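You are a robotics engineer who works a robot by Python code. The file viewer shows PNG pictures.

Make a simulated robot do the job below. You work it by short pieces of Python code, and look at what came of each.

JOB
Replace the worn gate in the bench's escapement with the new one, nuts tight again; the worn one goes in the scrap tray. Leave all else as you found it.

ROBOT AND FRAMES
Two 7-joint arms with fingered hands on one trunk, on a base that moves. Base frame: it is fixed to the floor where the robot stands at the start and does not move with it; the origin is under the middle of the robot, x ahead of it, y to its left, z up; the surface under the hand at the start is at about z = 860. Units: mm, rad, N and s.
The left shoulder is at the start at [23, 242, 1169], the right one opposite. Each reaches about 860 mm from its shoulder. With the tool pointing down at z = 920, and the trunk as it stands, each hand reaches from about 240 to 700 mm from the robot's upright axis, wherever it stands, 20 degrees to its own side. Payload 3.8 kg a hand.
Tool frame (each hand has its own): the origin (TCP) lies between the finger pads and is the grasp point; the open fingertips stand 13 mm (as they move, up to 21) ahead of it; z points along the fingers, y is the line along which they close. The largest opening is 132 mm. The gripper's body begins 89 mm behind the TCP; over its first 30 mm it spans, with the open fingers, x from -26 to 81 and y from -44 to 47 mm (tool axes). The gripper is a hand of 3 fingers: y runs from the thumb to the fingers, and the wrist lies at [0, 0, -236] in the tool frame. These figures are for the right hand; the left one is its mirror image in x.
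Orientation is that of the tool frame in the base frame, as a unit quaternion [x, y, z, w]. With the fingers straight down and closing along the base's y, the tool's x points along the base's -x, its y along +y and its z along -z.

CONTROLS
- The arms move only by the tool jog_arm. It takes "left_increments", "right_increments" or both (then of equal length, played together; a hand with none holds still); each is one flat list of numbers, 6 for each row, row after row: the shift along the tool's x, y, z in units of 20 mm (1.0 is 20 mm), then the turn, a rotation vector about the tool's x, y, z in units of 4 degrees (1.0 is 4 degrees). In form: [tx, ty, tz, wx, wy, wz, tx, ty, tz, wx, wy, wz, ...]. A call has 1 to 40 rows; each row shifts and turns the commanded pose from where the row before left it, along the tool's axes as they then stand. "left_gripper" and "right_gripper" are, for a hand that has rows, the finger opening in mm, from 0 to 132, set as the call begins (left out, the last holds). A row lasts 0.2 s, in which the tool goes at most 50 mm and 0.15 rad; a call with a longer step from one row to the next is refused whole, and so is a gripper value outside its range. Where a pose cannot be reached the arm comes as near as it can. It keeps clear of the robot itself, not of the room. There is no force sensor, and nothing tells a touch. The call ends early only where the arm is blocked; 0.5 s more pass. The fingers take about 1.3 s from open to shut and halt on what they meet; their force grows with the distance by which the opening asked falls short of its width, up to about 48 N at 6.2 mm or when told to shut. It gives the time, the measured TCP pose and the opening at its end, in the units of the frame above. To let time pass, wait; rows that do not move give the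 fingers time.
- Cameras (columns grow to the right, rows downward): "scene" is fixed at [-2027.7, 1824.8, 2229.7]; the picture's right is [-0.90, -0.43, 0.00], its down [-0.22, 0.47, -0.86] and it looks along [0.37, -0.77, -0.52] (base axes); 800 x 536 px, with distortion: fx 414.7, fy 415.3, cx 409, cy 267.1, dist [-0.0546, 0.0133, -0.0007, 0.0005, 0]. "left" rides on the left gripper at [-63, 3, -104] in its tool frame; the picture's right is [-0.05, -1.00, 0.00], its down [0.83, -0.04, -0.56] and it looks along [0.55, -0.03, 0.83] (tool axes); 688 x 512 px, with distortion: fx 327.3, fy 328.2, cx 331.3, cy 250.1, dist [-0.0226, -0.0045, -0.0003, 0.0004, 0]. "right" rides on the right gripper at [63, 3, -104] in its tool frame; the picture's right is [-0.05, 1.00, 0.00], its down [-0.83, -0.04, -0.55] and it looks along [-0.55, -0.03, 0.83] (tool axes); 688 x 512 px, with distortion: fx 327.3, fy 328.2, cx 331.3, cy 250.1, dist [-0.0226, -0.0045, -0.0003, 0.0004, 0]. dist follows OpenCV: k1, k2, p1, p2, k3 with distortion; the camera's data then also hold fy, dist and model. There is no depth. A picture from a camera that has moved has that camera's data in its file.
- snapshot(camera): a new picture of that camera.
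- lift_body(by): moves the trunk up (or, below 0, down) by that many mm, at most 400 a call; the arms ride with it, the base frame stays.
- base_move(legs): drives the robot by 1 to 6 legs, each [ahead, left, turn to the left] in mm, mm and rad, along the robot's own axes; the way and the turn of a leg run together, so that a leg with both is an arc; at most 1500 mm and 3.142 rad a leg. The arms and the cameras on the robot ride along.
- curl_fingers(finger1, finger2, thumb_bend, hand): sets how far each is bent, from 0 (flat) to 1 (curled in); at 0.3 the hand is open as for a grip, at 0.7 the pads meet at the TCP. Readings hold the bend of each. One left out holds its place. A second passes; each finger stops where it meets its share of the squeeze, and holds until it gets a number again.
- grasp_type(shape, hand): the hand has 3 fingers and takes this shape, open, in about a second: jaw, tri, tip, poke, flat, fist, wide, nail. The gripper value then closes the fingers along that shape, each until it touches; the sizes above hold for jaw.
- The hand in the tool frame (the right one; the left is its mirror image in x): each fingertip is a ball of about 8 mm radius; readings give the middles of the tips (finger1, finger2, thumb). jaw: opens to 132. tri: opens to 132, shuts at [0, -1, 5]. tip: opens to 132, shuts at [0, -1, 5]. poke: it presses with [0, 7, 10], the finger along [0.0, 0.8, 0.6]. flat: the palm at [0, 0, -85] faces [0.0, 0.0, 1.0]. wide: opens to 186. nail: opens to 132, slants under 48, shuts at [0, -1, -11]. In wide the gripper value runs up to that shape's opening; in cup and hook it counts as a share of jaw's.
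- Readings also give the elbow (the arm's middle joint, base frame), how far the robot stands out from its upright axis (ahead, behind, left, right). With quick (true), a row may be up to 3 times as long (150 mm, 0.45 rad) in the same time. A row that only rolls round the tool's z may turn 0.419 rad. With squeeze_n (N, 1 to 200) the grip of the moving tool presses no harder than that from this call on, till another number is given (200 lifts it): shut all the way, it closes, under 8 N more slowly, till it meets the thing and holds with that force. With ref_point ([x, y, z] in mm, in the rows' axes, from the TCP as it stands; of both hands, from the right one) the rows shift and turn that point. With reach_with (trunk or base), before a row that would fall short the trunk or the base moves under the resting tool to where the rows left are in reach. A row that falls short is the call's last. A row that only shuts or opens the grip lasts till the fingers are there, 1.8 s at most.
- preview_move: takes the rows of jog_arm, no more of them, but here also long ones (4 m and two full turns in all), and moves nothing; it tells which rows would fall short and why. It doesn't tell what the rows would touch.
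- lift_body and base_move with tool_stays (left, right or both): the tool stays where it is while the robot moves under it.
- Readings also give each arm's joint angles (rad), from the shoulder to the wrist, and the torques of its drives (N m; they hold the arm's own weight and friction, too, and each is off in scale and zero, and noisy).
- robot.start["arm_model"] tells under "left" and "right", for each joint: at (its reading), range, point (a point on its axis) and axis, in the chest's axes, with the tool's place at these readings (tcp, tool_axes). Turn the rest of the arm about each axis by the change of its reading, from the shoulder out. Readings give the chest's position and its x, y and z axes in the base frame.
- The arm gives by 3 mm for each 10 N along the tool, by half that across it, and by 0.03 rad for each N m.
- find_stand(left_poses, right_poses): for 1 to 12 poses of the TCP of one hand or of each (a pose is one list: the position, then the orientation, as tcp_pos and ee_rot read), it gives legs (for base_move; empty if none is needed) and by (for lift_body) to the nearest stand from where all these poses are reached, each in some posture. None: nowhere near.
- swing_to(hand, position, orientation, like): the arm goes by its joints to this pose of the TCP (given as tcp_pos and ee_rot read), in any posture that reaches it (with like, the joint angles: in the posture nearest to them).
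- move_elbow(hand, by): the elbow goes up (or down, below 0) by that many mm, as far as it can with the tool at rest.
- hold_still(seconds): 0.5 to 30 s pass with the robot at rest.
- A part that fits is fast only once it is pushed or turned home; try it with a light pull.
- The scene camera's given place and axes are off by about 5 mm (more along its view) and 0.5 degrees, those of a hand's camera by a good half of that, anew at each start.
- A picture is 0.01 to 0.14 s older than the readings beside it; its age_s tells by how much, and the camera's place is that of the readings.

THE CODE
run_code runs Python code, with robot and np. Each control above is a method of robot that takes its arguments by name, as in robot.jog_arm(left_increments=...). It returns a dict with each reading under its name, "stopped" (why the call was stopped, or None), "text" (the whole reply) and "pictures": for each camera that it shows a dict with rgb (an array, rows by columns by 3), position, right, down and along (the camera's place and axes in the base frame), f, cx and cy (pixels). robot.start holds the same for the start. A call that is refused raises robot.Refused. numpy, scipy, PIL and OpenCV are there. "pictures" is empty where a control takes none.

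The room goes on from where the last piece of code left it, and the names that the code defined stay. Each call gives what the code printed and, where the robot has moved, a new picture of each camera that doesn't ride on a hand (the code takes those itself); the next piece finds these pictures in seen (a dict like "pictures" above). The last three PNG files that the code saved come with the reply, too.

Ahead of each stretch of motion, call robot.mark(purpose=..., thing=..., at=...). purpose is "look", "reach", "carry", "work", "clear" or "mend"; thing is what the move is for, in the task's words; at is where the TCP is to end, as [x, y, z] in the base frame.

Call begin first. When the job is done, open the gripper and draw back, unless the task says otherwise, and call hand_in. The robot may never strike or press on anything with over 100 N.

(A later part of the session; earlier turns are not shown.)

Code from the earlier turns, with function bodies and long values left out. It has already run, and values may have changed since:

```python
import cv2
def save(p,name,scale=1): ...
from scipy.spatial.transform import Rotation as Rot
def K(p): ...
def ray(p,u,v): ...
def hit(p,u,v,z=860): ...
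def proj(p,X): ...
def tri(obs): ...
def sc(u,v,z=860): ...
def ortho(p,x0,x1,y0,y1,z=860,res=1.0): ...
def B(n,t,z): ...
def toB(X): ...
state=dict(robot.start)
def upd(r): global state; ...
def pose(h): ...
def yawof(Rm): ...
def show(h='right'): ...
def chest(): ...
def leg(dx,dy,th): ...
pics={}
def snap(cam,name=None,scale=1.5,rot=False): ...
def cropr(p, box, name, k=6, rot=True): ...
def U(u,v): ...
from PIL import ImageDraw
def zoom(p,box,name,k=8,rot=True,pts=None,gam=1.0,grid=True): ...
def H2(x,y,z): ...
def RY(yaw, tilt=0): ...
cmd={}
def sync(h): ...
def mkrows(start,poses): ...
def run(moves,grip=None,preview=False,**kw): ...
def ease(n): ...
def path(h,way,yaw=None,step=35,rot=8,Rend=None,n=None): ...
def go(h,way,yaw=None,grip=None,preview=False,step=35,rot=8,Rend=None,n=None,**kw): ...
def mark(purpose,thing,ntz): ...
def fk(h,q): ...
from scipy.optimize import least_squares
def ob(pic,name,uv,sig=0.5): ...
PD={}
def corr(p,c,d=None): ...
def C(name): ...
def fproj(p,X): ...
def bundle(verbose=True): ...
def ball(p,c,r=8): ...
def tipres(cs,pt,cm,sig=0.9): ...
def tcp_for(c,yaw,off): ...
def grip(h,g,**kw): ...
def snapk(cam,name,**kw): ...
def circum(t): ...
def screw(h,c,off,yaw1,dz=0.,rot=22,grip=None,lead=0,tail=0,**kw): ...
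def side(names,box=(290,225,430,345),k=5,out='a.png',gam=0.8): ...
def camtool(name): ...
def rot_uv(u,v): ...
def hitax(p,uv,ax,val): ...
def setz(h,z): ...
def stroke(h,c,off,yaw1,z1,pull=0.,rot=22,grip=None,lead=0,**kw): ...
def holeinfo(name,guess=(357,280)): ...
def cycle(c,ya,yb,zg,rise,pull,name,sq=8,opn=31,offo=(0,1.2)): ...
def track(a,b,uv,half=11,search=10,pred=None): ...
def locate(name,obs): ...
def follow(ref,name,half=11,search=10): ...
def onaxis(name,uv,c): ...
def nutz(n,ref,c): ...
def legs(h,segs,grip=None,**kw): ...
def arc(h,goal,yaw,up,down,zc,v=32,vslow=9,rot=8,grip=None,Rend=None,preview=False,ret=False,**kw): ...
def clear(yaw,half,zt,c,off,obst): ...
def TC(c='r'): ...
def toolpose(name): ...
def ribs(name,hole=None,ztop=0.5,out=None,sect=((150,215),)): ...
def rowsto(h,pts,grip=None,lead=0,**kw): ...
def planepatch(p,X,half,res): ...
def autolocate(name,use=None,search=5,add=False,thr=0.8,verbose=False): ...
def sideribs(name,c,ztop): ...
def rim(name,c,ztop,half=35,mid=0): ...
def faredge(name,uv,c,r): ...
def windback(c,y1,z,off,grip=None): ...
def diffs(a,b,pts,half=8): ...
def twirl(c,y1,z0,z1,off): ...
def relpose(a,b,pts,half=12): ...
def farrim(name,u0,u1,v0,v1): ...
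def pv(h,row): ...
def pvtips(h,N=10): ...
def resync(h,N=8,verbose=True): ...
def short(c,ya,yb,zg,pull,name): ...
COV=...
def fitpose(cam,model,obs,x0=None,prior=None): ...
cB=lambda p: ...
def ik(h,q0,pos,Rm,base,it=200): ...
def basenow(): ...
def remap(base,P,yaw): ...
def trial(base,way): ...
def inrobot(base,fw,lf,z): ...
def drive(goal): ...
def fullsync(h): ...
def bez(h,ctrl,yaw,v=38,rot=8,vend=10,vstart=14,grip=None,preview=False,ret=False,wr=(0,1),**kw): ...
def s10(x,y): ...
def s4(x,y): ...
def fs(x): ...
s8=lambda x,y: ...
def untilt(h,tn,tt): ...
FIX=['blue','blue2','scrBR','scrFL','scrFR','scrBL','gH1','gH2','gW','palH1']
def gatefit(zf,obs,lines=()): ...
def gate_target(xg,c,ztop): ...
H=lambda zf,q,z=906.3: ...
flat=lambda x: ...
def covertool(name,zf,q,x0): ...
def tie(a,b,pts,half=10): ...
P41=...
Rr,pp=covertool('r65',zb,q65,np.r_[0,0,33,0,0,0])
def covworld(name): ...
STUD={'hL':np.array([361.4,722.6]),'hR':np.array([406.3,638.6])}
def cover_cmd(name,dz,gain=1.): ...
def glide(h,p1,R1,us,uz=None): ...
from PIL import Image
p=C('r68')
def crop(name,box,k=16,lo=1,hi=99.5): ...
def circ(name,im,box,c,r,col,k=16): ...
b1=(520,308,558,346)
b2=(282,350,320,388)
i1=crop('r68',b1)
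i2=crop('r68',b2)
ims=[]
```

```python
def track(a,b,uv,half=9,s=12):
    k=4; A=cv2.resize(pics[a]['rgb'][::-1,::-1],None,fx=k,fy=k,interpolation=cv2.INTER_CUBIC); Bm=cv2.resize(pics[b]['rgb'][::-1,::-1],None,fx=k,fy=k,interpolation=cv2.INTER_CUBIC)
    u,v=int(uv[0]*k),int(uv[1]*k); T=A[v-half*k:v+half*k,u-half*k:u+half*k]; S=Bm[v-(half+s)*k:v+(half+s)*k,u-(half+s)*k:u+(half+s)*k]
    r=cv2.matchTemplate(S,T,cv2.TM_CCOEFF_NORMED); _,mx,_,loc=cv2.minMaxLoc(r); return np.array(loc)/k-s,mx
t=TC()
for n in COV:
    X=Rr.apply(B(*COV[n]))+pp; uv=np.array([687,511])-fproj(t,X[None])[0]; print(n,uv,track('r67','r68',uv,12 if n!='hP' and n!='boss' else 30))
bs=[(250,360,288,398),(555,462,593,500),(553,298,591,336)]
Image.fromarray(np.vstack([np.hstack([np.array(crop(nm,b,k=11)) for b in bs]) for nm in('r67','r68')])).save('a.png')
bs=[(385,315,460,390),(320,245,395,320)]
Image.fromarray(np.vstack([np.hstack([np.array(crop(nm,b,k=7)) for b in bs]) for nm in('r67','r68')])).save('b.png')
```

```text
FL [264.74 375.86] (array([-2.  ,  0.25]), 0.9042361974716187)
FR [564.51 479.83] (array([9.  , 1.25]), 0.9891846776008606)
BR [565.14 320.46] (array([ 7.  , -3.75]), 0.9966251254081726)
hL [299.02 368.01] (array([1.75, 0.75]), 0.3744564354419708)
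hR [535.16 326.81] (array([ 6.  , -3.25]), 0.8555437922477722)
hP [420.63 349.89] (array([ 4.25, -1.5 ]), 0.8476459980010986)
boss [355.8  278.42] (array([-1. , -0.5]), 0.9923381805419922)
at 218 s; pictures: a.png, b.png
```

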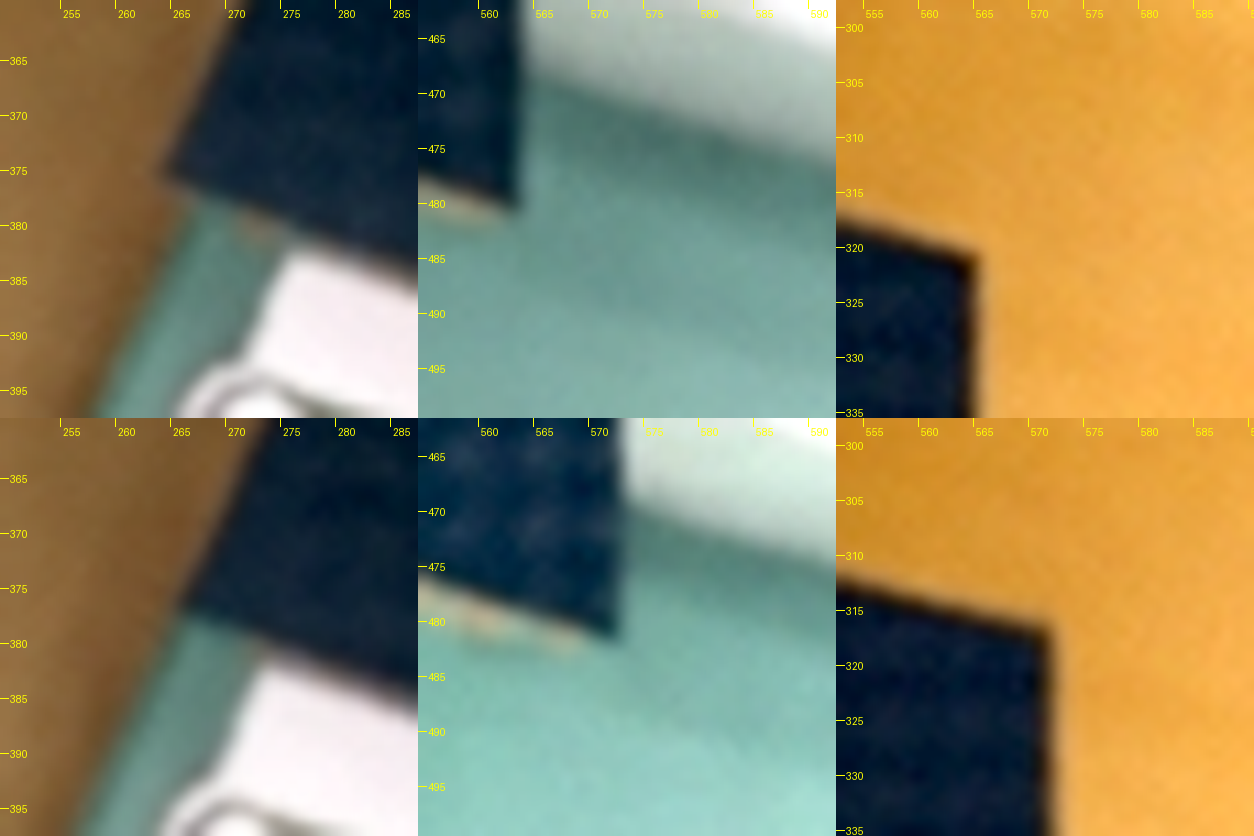

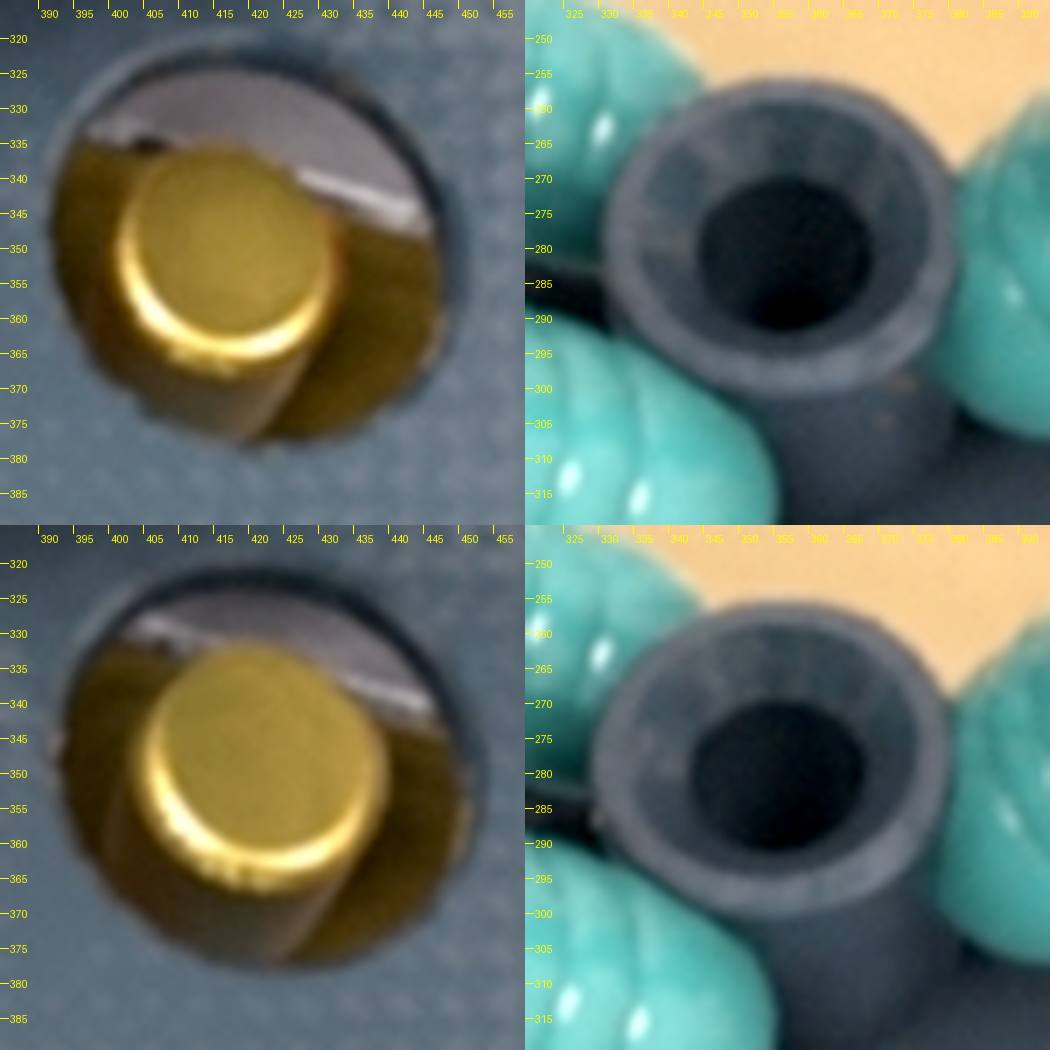

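```python
base={}
for n in COV:
    X=Rr.apply(B(*COV[n]))+pp; base[n]=np.array([687,511])-fproj(t,X[None])[0]
sh={'FL':(1.7,1.5),'FR':(9,1.25),'BR':(7,-3.75),'hR':(5.6,-3.1),'hP':(2.8,-0.5),'boss':(-1,-.5),'hL':(1.4,1.0)}
def fitcov(sh):
    ks=list(sh); c0=Rr.apply(B(*COV['boss']))+pp
    def pose_(d): 
        R_=Rot.from_rotvec(np.radians(d[3:])); return R_*Rr, R_.apply(pp-c0)+c0+d[:3]
    def f(d):
        R_,p_=pose_(d); return np.r_[np.ravel([np.array([687,511])-fproj(t,(R_.apply(B(*COV[n]))+p_)[None])[0]-base[n]-sh[n] for n in ks])/.3,d[:3]/1.]
    s=least_squares(f,np.zeros(6)); print(s.x,np.round(s.fun*.3,1)); return pose_(s.x)
Rr0,pp0=Rr,pp
Rr2,pp2=fitcov(sh)
tp_,tR_=toolpose('r68')
for RR,PP in((Rr0,pp0),(Rr2,pp2)):
    W=lambda n,dz=0: toB(tp_+tR_.apply(RR.apply(B(*(COV[n]+[0,0,dz])))+PP))
    for n in('hL','hR','hP'): print(n,'top',W(n),'bot',W(n,-5),'off',W(n,-5)[:2]-COV[n][:2])
print('stud R from r41',toB(hit(C('r41'),687-552.7,511-316.8,925.)),'stud L from r68',toB(hit(C('r68'),687-300.2,511-369.8,925.)))
print('stud R r61',toB(hit(C('r61'),687-429.0,511-392.7,925.)), 'r60',toB(hit(C('r60'),687-421.5,511-405.8,925.)))
for z in(923,924,925,926): print(z,toB(hit(C('r41'),687-552.7,511-316.8,z)),toB(hit(C('r61'),687-429.0,511-392.7,z)))
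```

```text
[ 0.2   0.28 -0.7   2.35  0.75 -0.05] [ 0.   0.   0.  -0.   0.   0.   0.1  0.1 -0.5 -0.2  0.3  0.   0.   0.1  0.1  0.1 -0.2]
hL top [361.99 723.11 925.68] bot [361.96 723.12 920.68] off [0.29 0.2 ]
hR top [406.55 638.53 925.3 ] bot [406.52 638.54 920.3 ] off [0.07 0.08]
hP top [383.2  680.55 925.5 ] bot [383.18 680.56 920.5 ] off [0.18 0.14]
hL top [361.75 722.39 925.8 ] bot [361.74 722.18 920.81] off [ 0.07 -0.74]
hR top [406.5  637.97 929.16] bot [406.48 637.76 924.16] off [ 0.04 -0.69]
hP top [383.06 679.91 927.49] bot [383.05 679.7  922.5 ] off [ 0.05 -0.72]
stud R from r41 [406.03 639.08 925.  ] stud L from r68 [361.63 722.59 925.  ]
stud R r61 [405.31 638.83 925.  ] r60 [405.2  638.79 925.  ]
923 [407.26 638.09 923.  ] [405.67 639.23 923.  ]
924 [406.65 638.58 924.  ] [405.49 639.03 924.  ]
925 [406.03 639.08 925.  ] [405.31 638.83 925.  ]
926 [405.42 639.57 926.  ] [405.13 638.62 926.  ]
at 218 s; pictures: none, as the robot has not moved
```

```python
p0_,R0_=cmd['right']; p1=p0_+B(-0.7,1.15,0)
glide('right',p1,R0_,[.6,1,1])
snapk('right','r69'); autolocate('r69',use=FIX,thr=.7); tie('r41','r69',P41,6)
print(track('r68','r69',(572,317),12),track('r68','r69',(573,481),12))
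i1=crop('r69',b1); i2=crop('r69',b2)
Image.fromarray(np.hstack([np.array(i1),np.array(i2)])).save('a.png')
```

```text
r ntz [395.64 707.84 943.6 ] yaw 21.4 err [ 1.11 -0.24  0.41] [0.06 0.06 0.02] w 11.8 j7 -0.496 tq [10.24, 6.05, 4.07, -1.88, 0.05, -0.01, -0.06] t 218.9
r69 located by ['blue', 'blue2', 'scrBR', 'scrFL', 'gH2'] res 1.3 TCP [395.61 707.84 943.79] yaw 21.63
drop houFR 0.9; 10 res [0.5 0.6 0.2 0.1 0.6 0.1 0.1 0.1 0.2 0.2] TCP [395.56 708.24 943.13] yaw 21.46
(array([-6.  ,  2.25]), 0.9953142404556274) (array([-8. , -2.5]), 0.9601594805717468)
at 219 s; pictures: scene, r69.png, a.png
```

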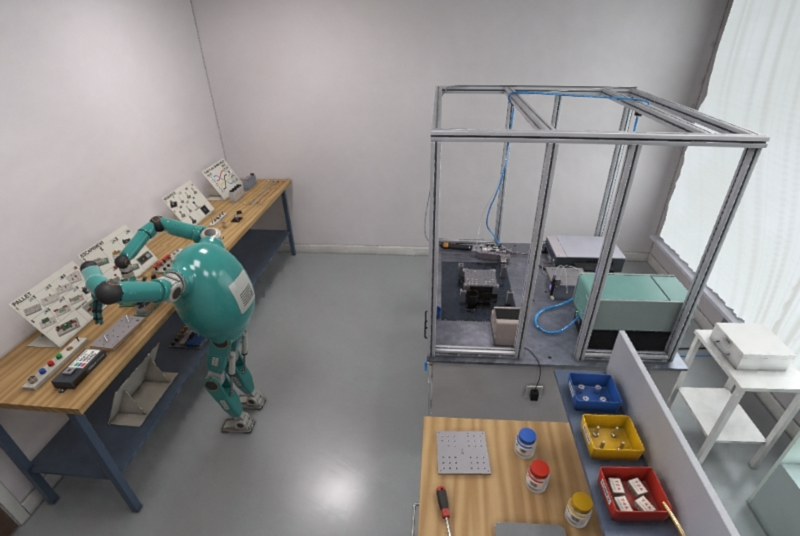

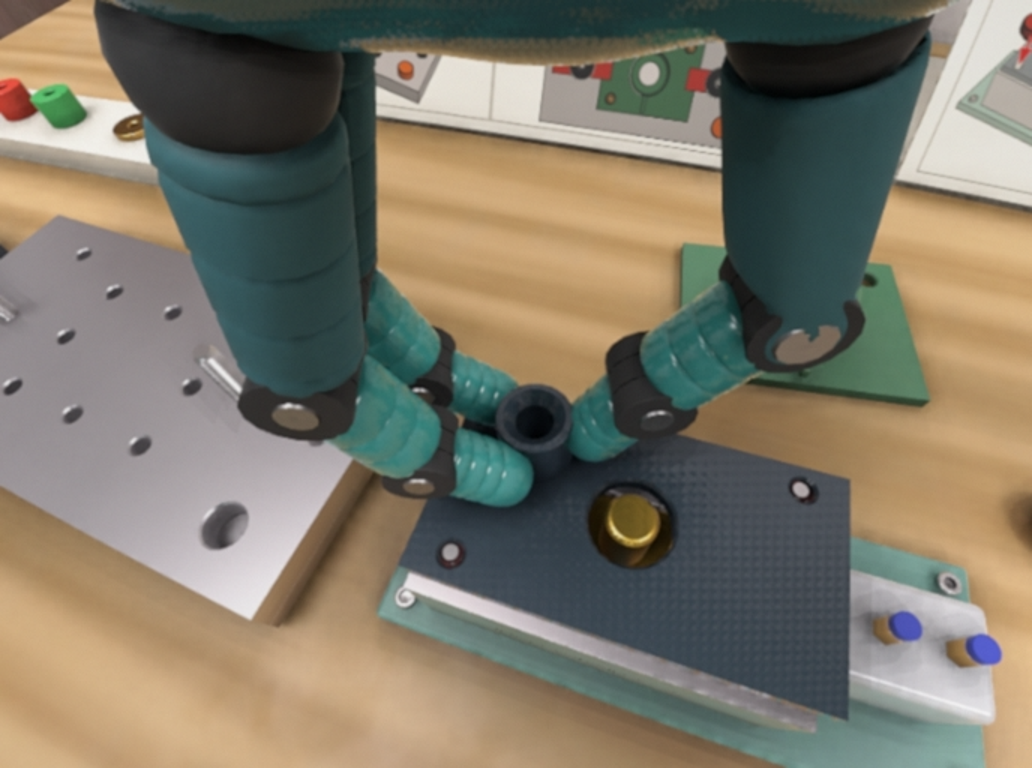

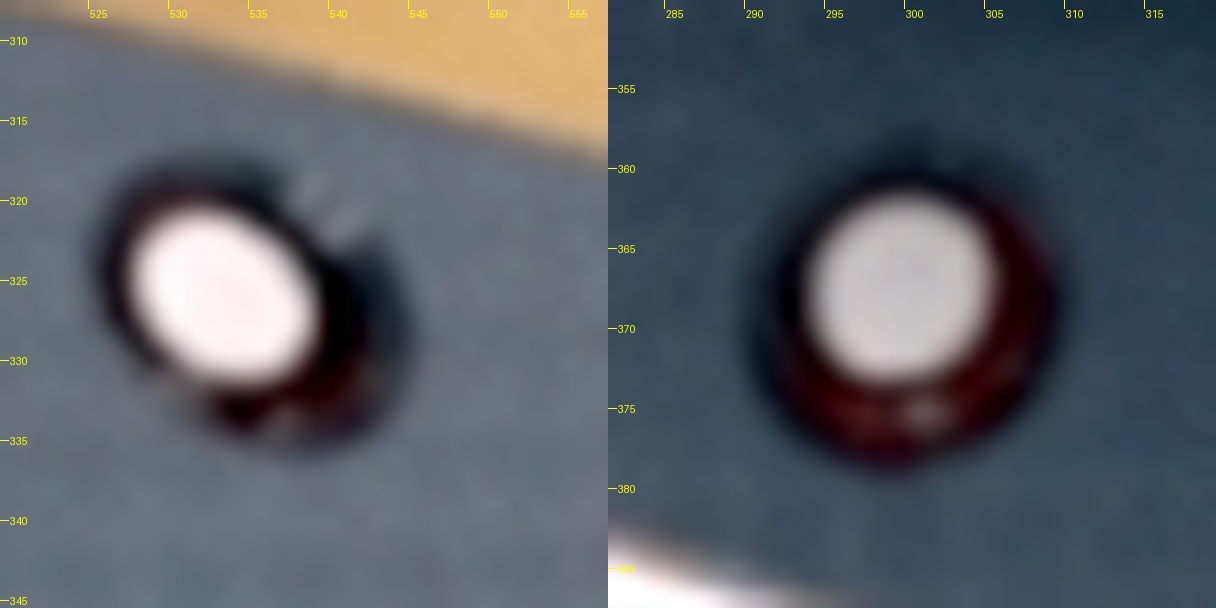

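```python
p0_,R0_=cmd['right']; p1=p0_+B(0.3,0,-13.0)
glide('right',p1,R0_,[.5,1,1,1,1,1],[.15,.38,.6,.8,.93,1])
snapk('right','r70'); autolocate('r70',use=FIX,thr=.7); tie('r41','r70',P41,6)
print(track('r69','r70',(566,319),12),track('r69','r70',(565,478),12),track('r69','r70',(355,278),28))
covworld('r70')
zoom(pics['r70'],(240,230,600,500),'a.png',3,gam=.7)
```

```text
r ntz [395.96 707.83 929.8 ] yaw 21.4 err [ 1.13 -0.25 -0.39] [0.06 0.06 0.02] w 11.7 j7 -0.494 tq [10.59, 6.29, 3.83, -1.49, -0.19, 0.04, 0.06] t 220.4
r70 located by ['blue', 'scrBR', 'scrFL', 'gH2'] res 0.9 TCP [396.83 707.72 931.44] yaw 21.62
11 res [0.6 0.5 0.1 0.1 0.6 0.1 0.1 0.1 0.1 0.2 0.3] TCP [396.53 708.35 931.22] yaw 21.43
(array([-0.5,  2. ]), 0.9739659428596497) (array([0., 2.]), 0.9052922129631042) (array([ 0.  , -0.25]), 0.9967906475067139)
hL bottom [362.33 722.82 908.12] off [0.93 0.22]
hR bottom [406.89 638.24 907.78] off [ 0.59 -0.36]
at 220 s; pictures: scene, r70.png, a.png
```

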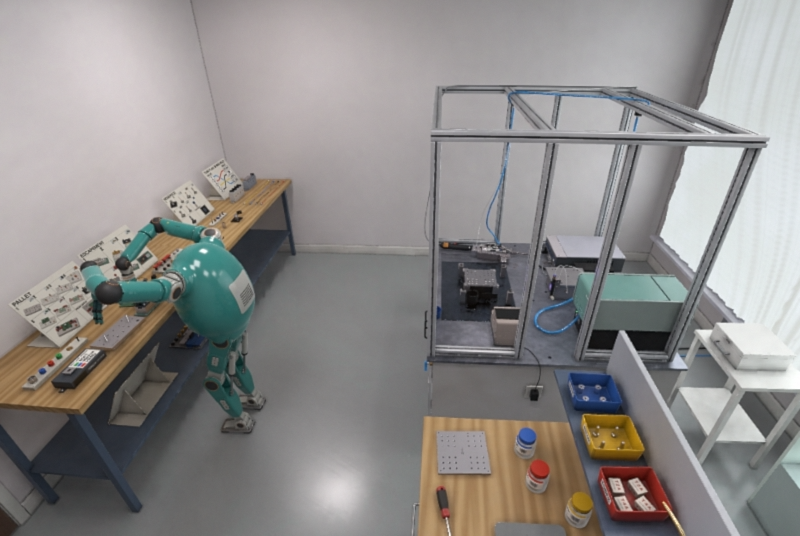

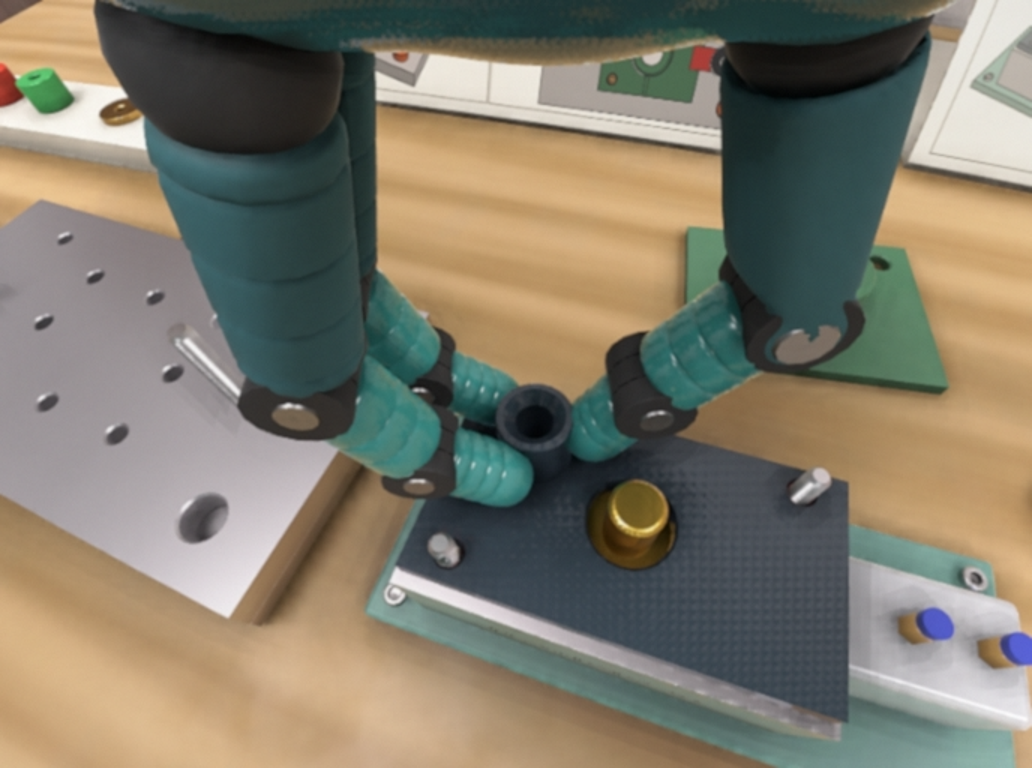

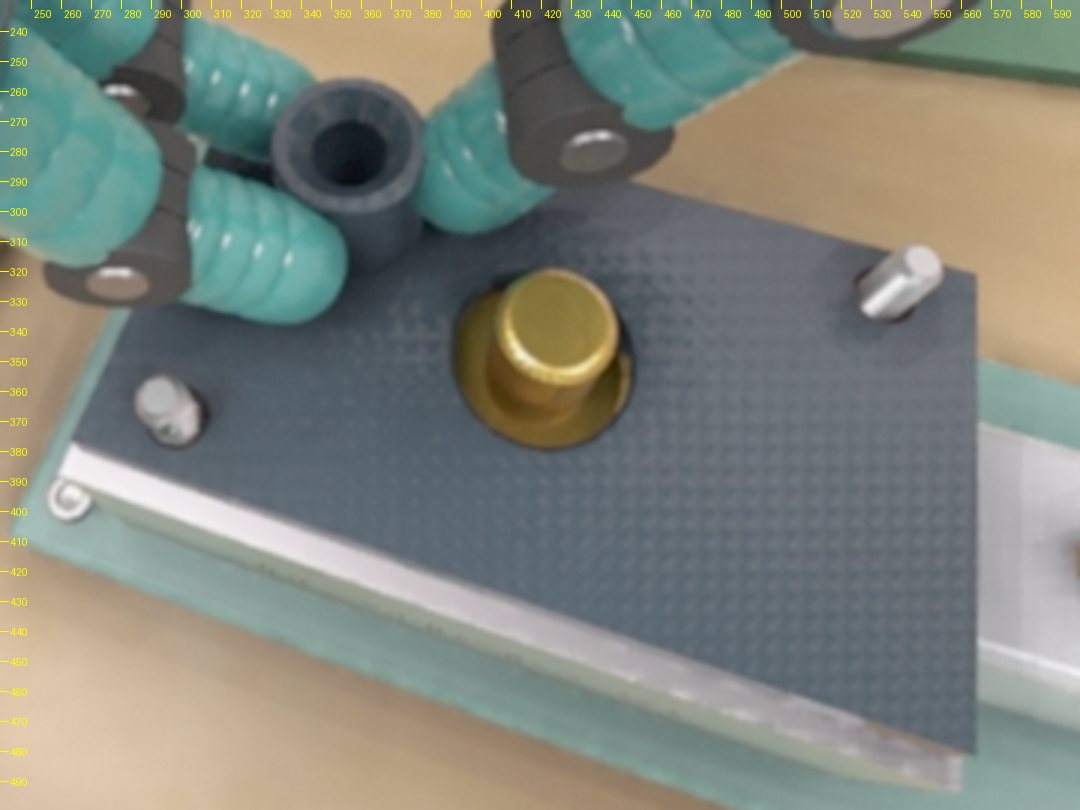

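```python
for n in('FL','FR','BR','hP','boss'):
    x=B(*COV[n]); half=6 if n not in('hP','boss') else 13
    r=cv2.matchTemplate(planepatch(C('r70'),x,half+4,.125),planepatch(C('r41'),x,half,.125),cv2.TM_CCOEFF_NORMED); _,mx,_,loc=cv2.minMaxLoc(r); print(n,np.array(loc)*.125-4,round(mx,2))
side(['r41','r70'],box=(240,230,600,500),k=2,gam=.7)
print(state['right_fingertips'])
```

```text
FL [ 0.5 -0.5] 0.95
FR [ 0.5  -0.38] 0.97
BR [0.12 0.12] 0.95
hP [-1.12  0.5 ] 0.73
boss [2.38 0.38] 0.77
[[11.3, 10.4, 5.3], [-11.7, 12.6, 4.9], [0.0, -13.5, 2.3]]
at 220 s; pictures: t.png, a.png
```

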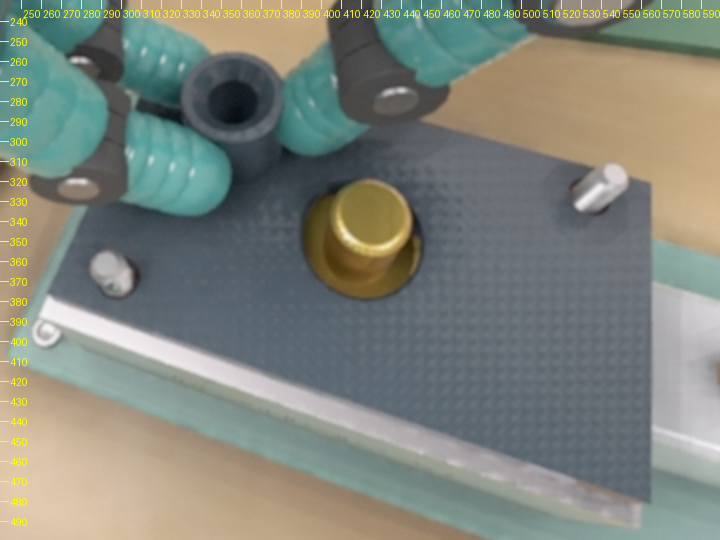

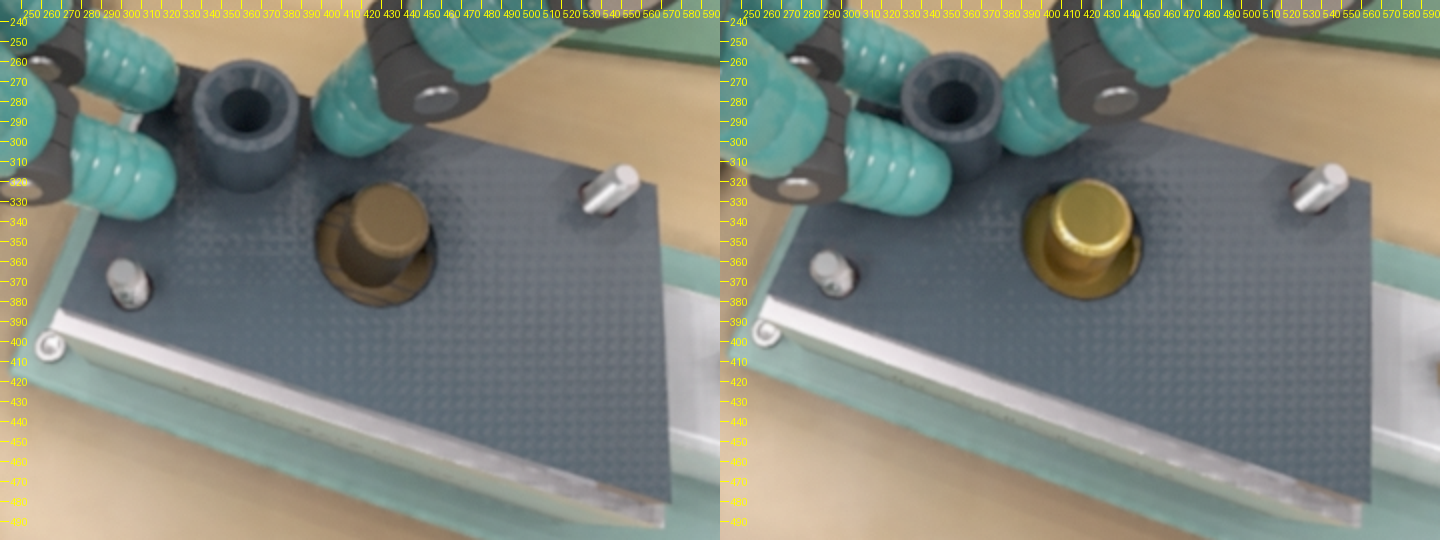

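```python
mark('clear','cover',(395,708,965))
grip('right',28)
print(state['right_fingertips'])
snapk('right','r71'); autolocate('r71',use=FIX,thr=.7); tie('r41','r71',P41,6)
for n in('FL','FR','BR','boss'):
    x=B(*COV[n]); half=6 if n not in('hP','boss') else 11
    r=cv2.matchTemplate(planepatch(C('r71'),x,half+4,.125),planepatch(C('r41'),x,half,.125),cv2.TM_CCOEFF_NORMED); _,mx,_,loc=cv2.minMaxLoc(r); print(n,np.array(loc)*.125-4,round(mx,2))
```

```text
r ntz [395.96 707.83 930.4 ] yaw 21.4 err [ 1.13 -0.25  0.21] [0.06 0.06 0.02] w 29.1 j7 -0.492 tq [10.28, 5.74, 3.79, -1.53, 0.02, -0.01, -0.02] t 221.7
[[11.9, 21.6, 4.6], [-11.5, 22.2, 4.5], [0.3, -23.2, 4.6]]
r71 located by ['blue', 'scrBR', 'scrFL'] res 0.4 TCP [396.8  707.77 930.82] yaw 21.49
11 res [0.4 0.2 0.4 0.1 1.  0.1 0.1 0.1 0.1 0.2 0.5] TCP [396.59 708.04 930.54] yaw 21.44
FL [ 0.62 -0.62] 0.96
FR [ 0.5  -0.12] 0.97
BR [0.   0.12] 0.96
boss [ 0.62 -0.38] 0.98
at 222 s; pictures: scene, r71.png
```

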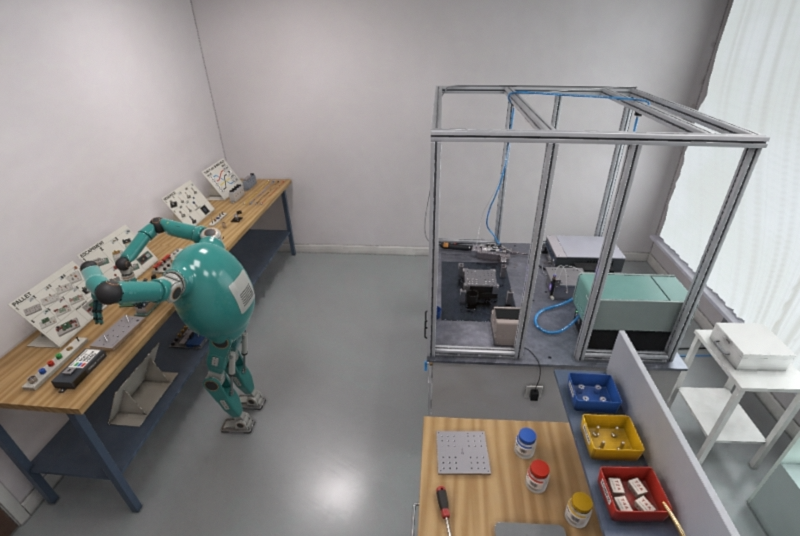

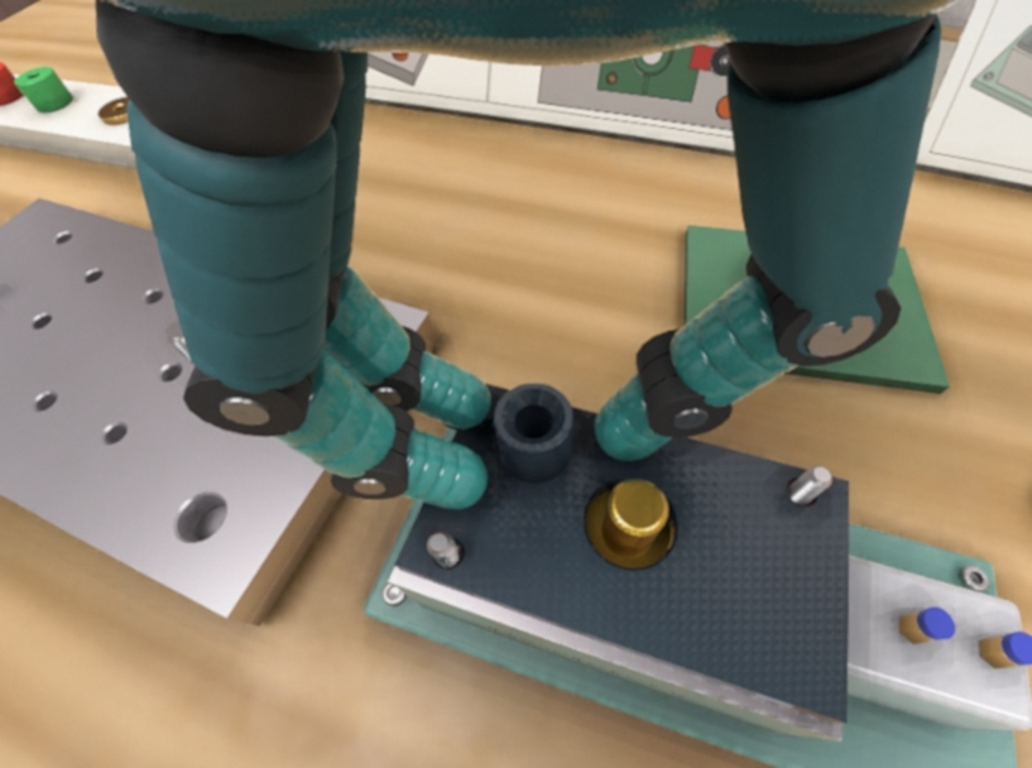

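```python
nb=(451.4,513.9); nf=(382.4,508.8)
g=tcp_for((*nb,900),50,(0,1.2))
mark('reach','thumb nut',tcp_for((*nb,874.5),50,(0,1.2)))
arc('right',g,50,24,6,985,grip=None)
snapk('right','r72')
p=C('r72')
zoom(pics['r72'],(270,230,450,400),'a.png',5,gam=.8)
print([np.array([687,511])-fproj(p,B(*c,874.5)[None])[0] for c in(nb,nf)])
```

```text
rows 14
r ntz [451.87 514.16 898.9 ] yaw 50.0 err [-0.45  1.03 -1.1 ] [-0.11 -0.03  0.03] w 28.6 j7 -1.337 tq [9.75, 5.19, 3.85, -0.69, -0.09, 0.05, 0.06] t 225.0
[array([355.96, 311.34]), array([225.19, 440.73])]
at 225 s; pictures: scene, r72.png, a.png
```

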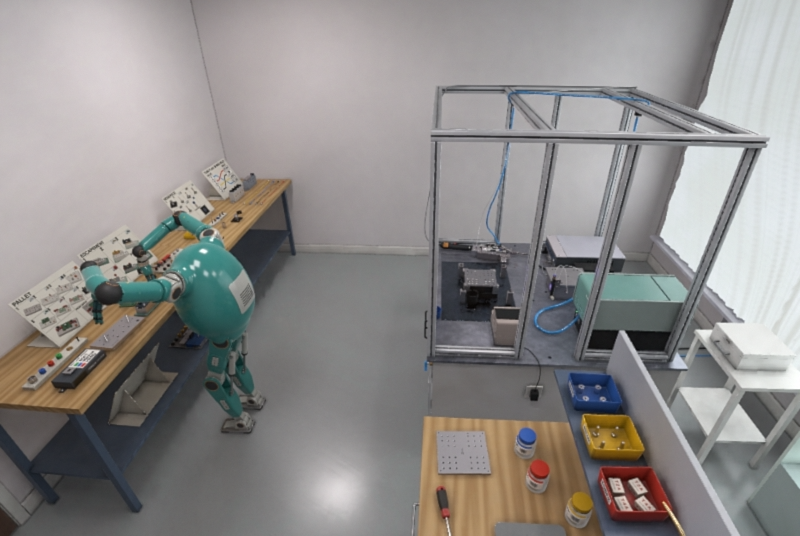

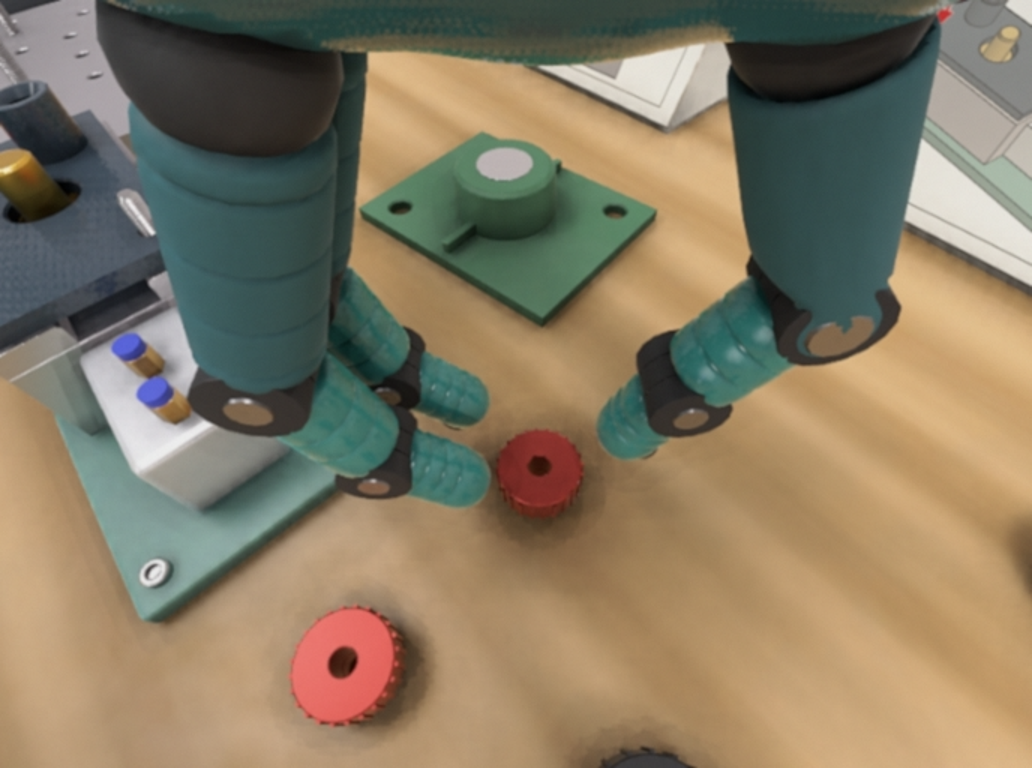

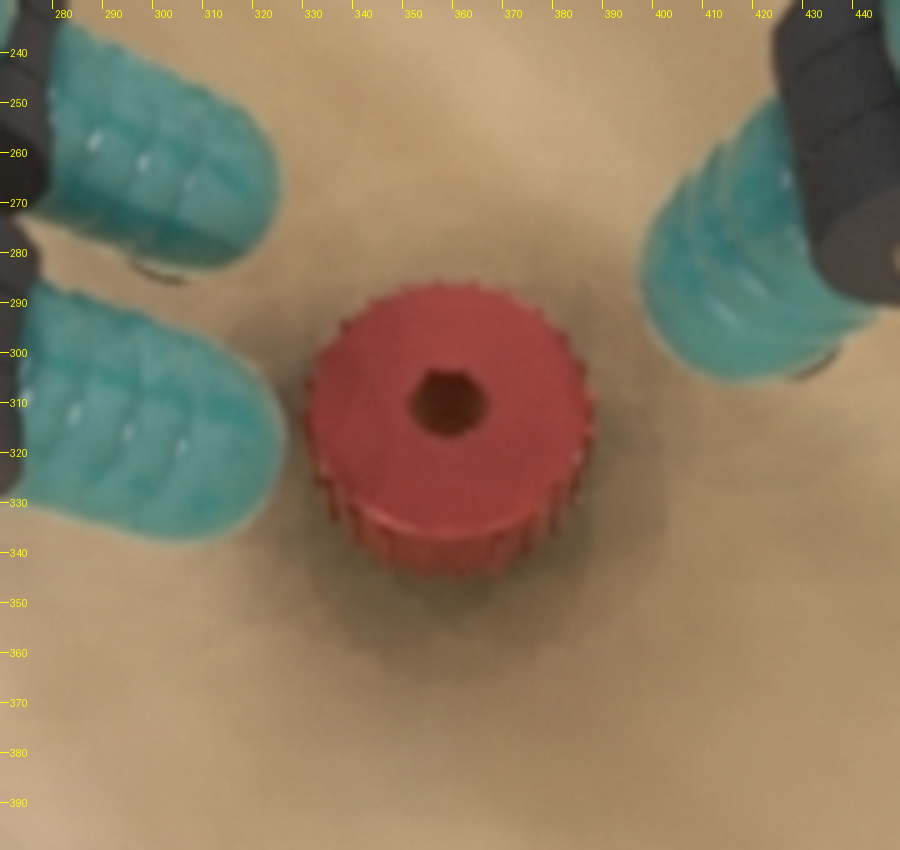

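```python
hi=holeinfo('r72',(359,310)); X=toB(hit(C('r72'),*rot_uv(*hi[:2]),875)); print(hi,X)
hi2=holeinfo('r72',(228,441)); X2=toB(hit(C('r72'),*rot_uv(*hi2[:2]),875)); print(hi2,X2)
e=toB(pose('right')[0]-cmd['right'][0]); 
g=tcp_for((X[0]-e[0]*.7,X[1]-e[1]*.7,875.6),50,(0,1.3)); print(g)
p0_,R0_=cmd['right']
glide('right',B(*g),RY(50),[.7,1,1,1],[.25,.6,.87,1])
snapk('right','r73'); print(holeinfo('r73'))
```

```text
[359.23 310.34  -1.4   12.1 ] [452.62 513.1  875.  ]
[228.17 441.24  -8.81  31.27] [383.21 507.78 875.  ]
[453.93 511.54 875.6 ]
r ntz [455.33 515.09 874.4 ] yaw 50.0 err [ 1.39  3.55 -1.2 ] [-0.03  0.11  0.03] w 28.6 j7 -1.337 tq [9.99, 4.91, 3.78, -0.77, -0.08, 0.02, 0.02] t 226.1
[356.19 288.94  -1.88  16.03]
at 226 s; pictures: scene, r73.png
```

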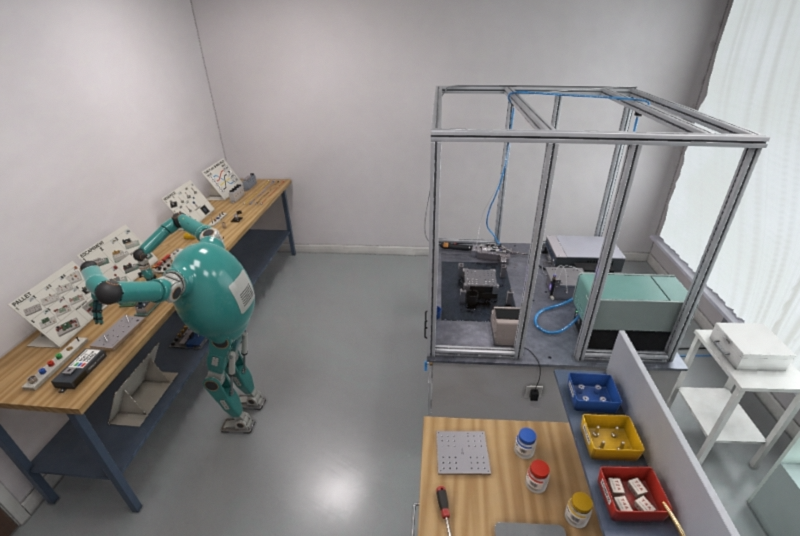

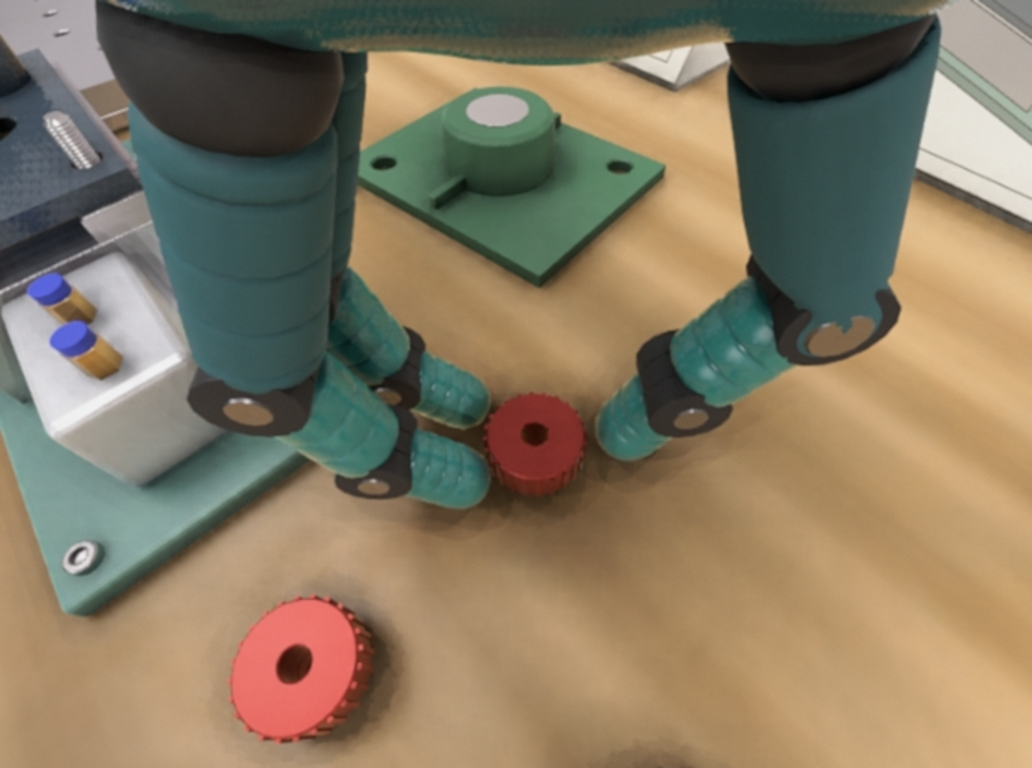

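```python
T_=pvtips('right',8); tips=np.array(state['right_fingertips']); p,Rm=cmd['right']; print(toB((T_-(p+Rm.apply(tips))).mean(0)))
hi=holeinfo('r73',(356,289)); print(hitax(TC(),rot_uv(*hi[:2]),2,0.),toB(hit(C('r73'),*rot_uv(*hi[:2]),875)))
print(state['right_joint angles'], state['chest'] if 'chest' in state else [k for k in state])
```

```text
[ 0.78  0.48 -0.53]
[3.56 2.32 0.  ] [451.38 514.15 875.  ]
[1.73, 0.988, -1.71, 1.778, 1.658, -1.161, -1.337] ['stopped', 'text', 'time_s', 'left_tcp_pos', 'left_ee_rot', 'left_width', 'left_shape', 'left_bend', 'left_fingertips', 'left_joint angles', 'left_joint torques', 'left_elbow', 'right_tcp_pos', 'right_ee_rot', 'right_width', 'right_shape', 'right_bend', 'right_fingertips', 'right_joint angles', 'right_joint torques', 'right_elbow', 'trunk travel left (down, up)', 'robot x, y, heading', 'stands out', 'chest position', 'chest axes', 'pictures', 'arm_model', "right joints allow a turn about the tool's z of", 'cut short']
at 226 s; pictures: scene
```

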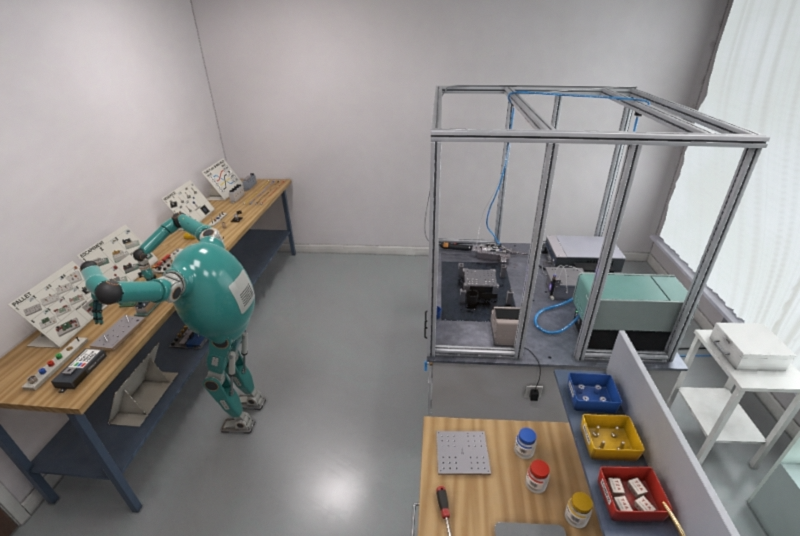

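```python
resync('right')
p0_,R0_=cmd['right']; d=R0_.apply([2.9,0.8,0])+[0,0,.5]
run({'right':[(p0_+d,R0_)]})
grip('right',0,squeeze_n=8)
snapk('right','r74'); hi=holeinfo('r74'); print(hi,hitax(TC(),rot_uv(*hi[:2]),2,0.),state['right_fingertips'])
side(['r73','r74'],k=4)
```

```text
resync right [ 0.78  0.48 -0.53]
r ntz [452.13 512.03 875.9 ] yaw 50.0 err [-0.1   1.71  0.33] [-0.11 -0.03 -0.03] w 28.6 j7 -1.332 tq [10.01, 4.97, 3.79, -0.7, -0.03, 0.03, -0.01] t 226.6
r ntz [452.11 512.25 875.7 ] yaw 50.0 err [-0.12  1.93  0.13] [-0.11 -0.03  0.03] w 19.1 j7 -1.332 tq [9.91, 4.61, 3.76, -0.72, -0.02, 0.0, -0.01] t 227.7
[359.44 281.52  -2.71  13.13] [0.45 0.93 0.  ] [[11.6, 17.5, 4.7], [-12.7, 16.3, 5.0], [0.2, -17.8, 3.8]]
at 228 s; pictures: scene, r74.png, t.png, a.png
```

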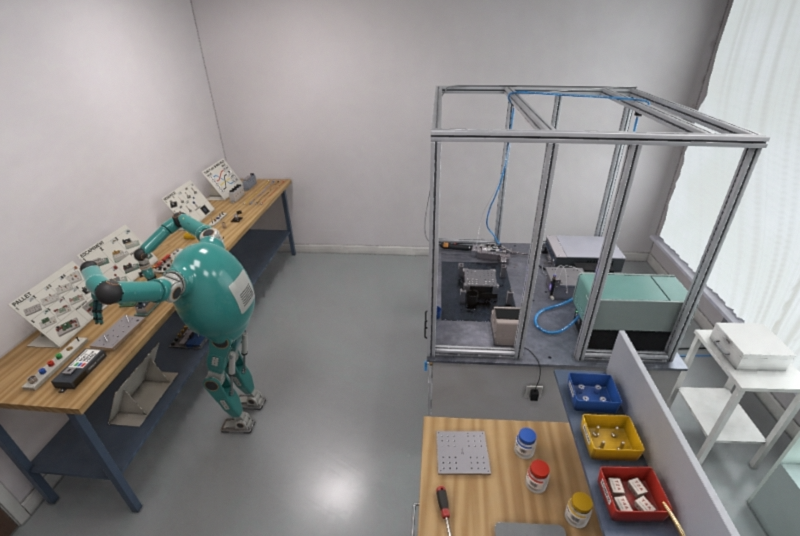

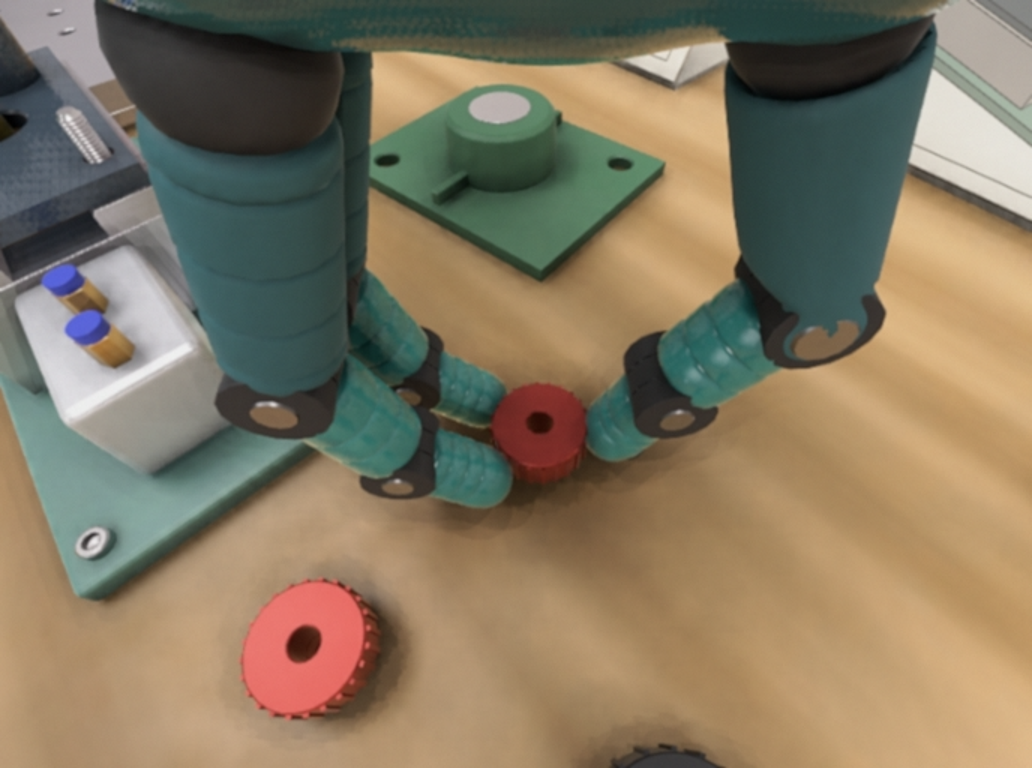

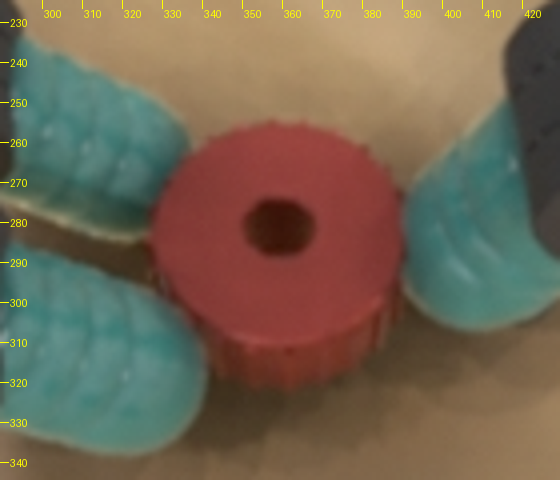

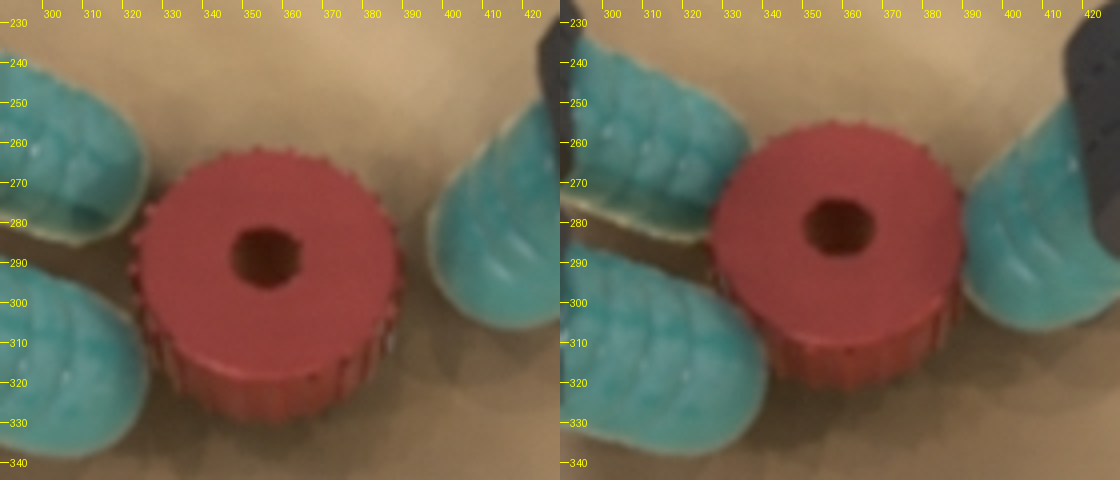

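```python
cR=(405.9,638.9)
mark('carry','thumb nut',tcp_for((*cR,932.8),150,(0,1.2)))
arc('right',tcp_for((*cR,947),150,(0,1.1)),150,12,7,985,rot=8.3)
snapk('right','r75'); hi=holeinfo('r75'); print(hi,hitax(TC(),rot_uv(*hi[:2]),2,0.),state['right_fingertips'])
print(FIX)
```

```text
rows 16
r ntz [406.04 638.46 947.2 ] yaw 150.0 err [-0.41 -1.39  0.2 ] [ 0.46 -0.09 -0.04] w 18.4 j7 -2.766 tq [10.02, 5.06, 4.07, -0.82, -0.06, 0.04, -0.05] t 232.1
[357.42 281.16  -6.1   13.61] [ 0.25  1.69 -0.  ] [[12.5, 15.5, 4.8], [-12.7, 16.3, 5.0], [0.2, -17.8, 3.8]]
['blue', 'blue2', 'scrBR', 'scrFL', 'scrFR', 'scrBL', 'gH1', 'gH2', 'gW', 'palH1']
at 232 s; pictures: scene, r75.png
```

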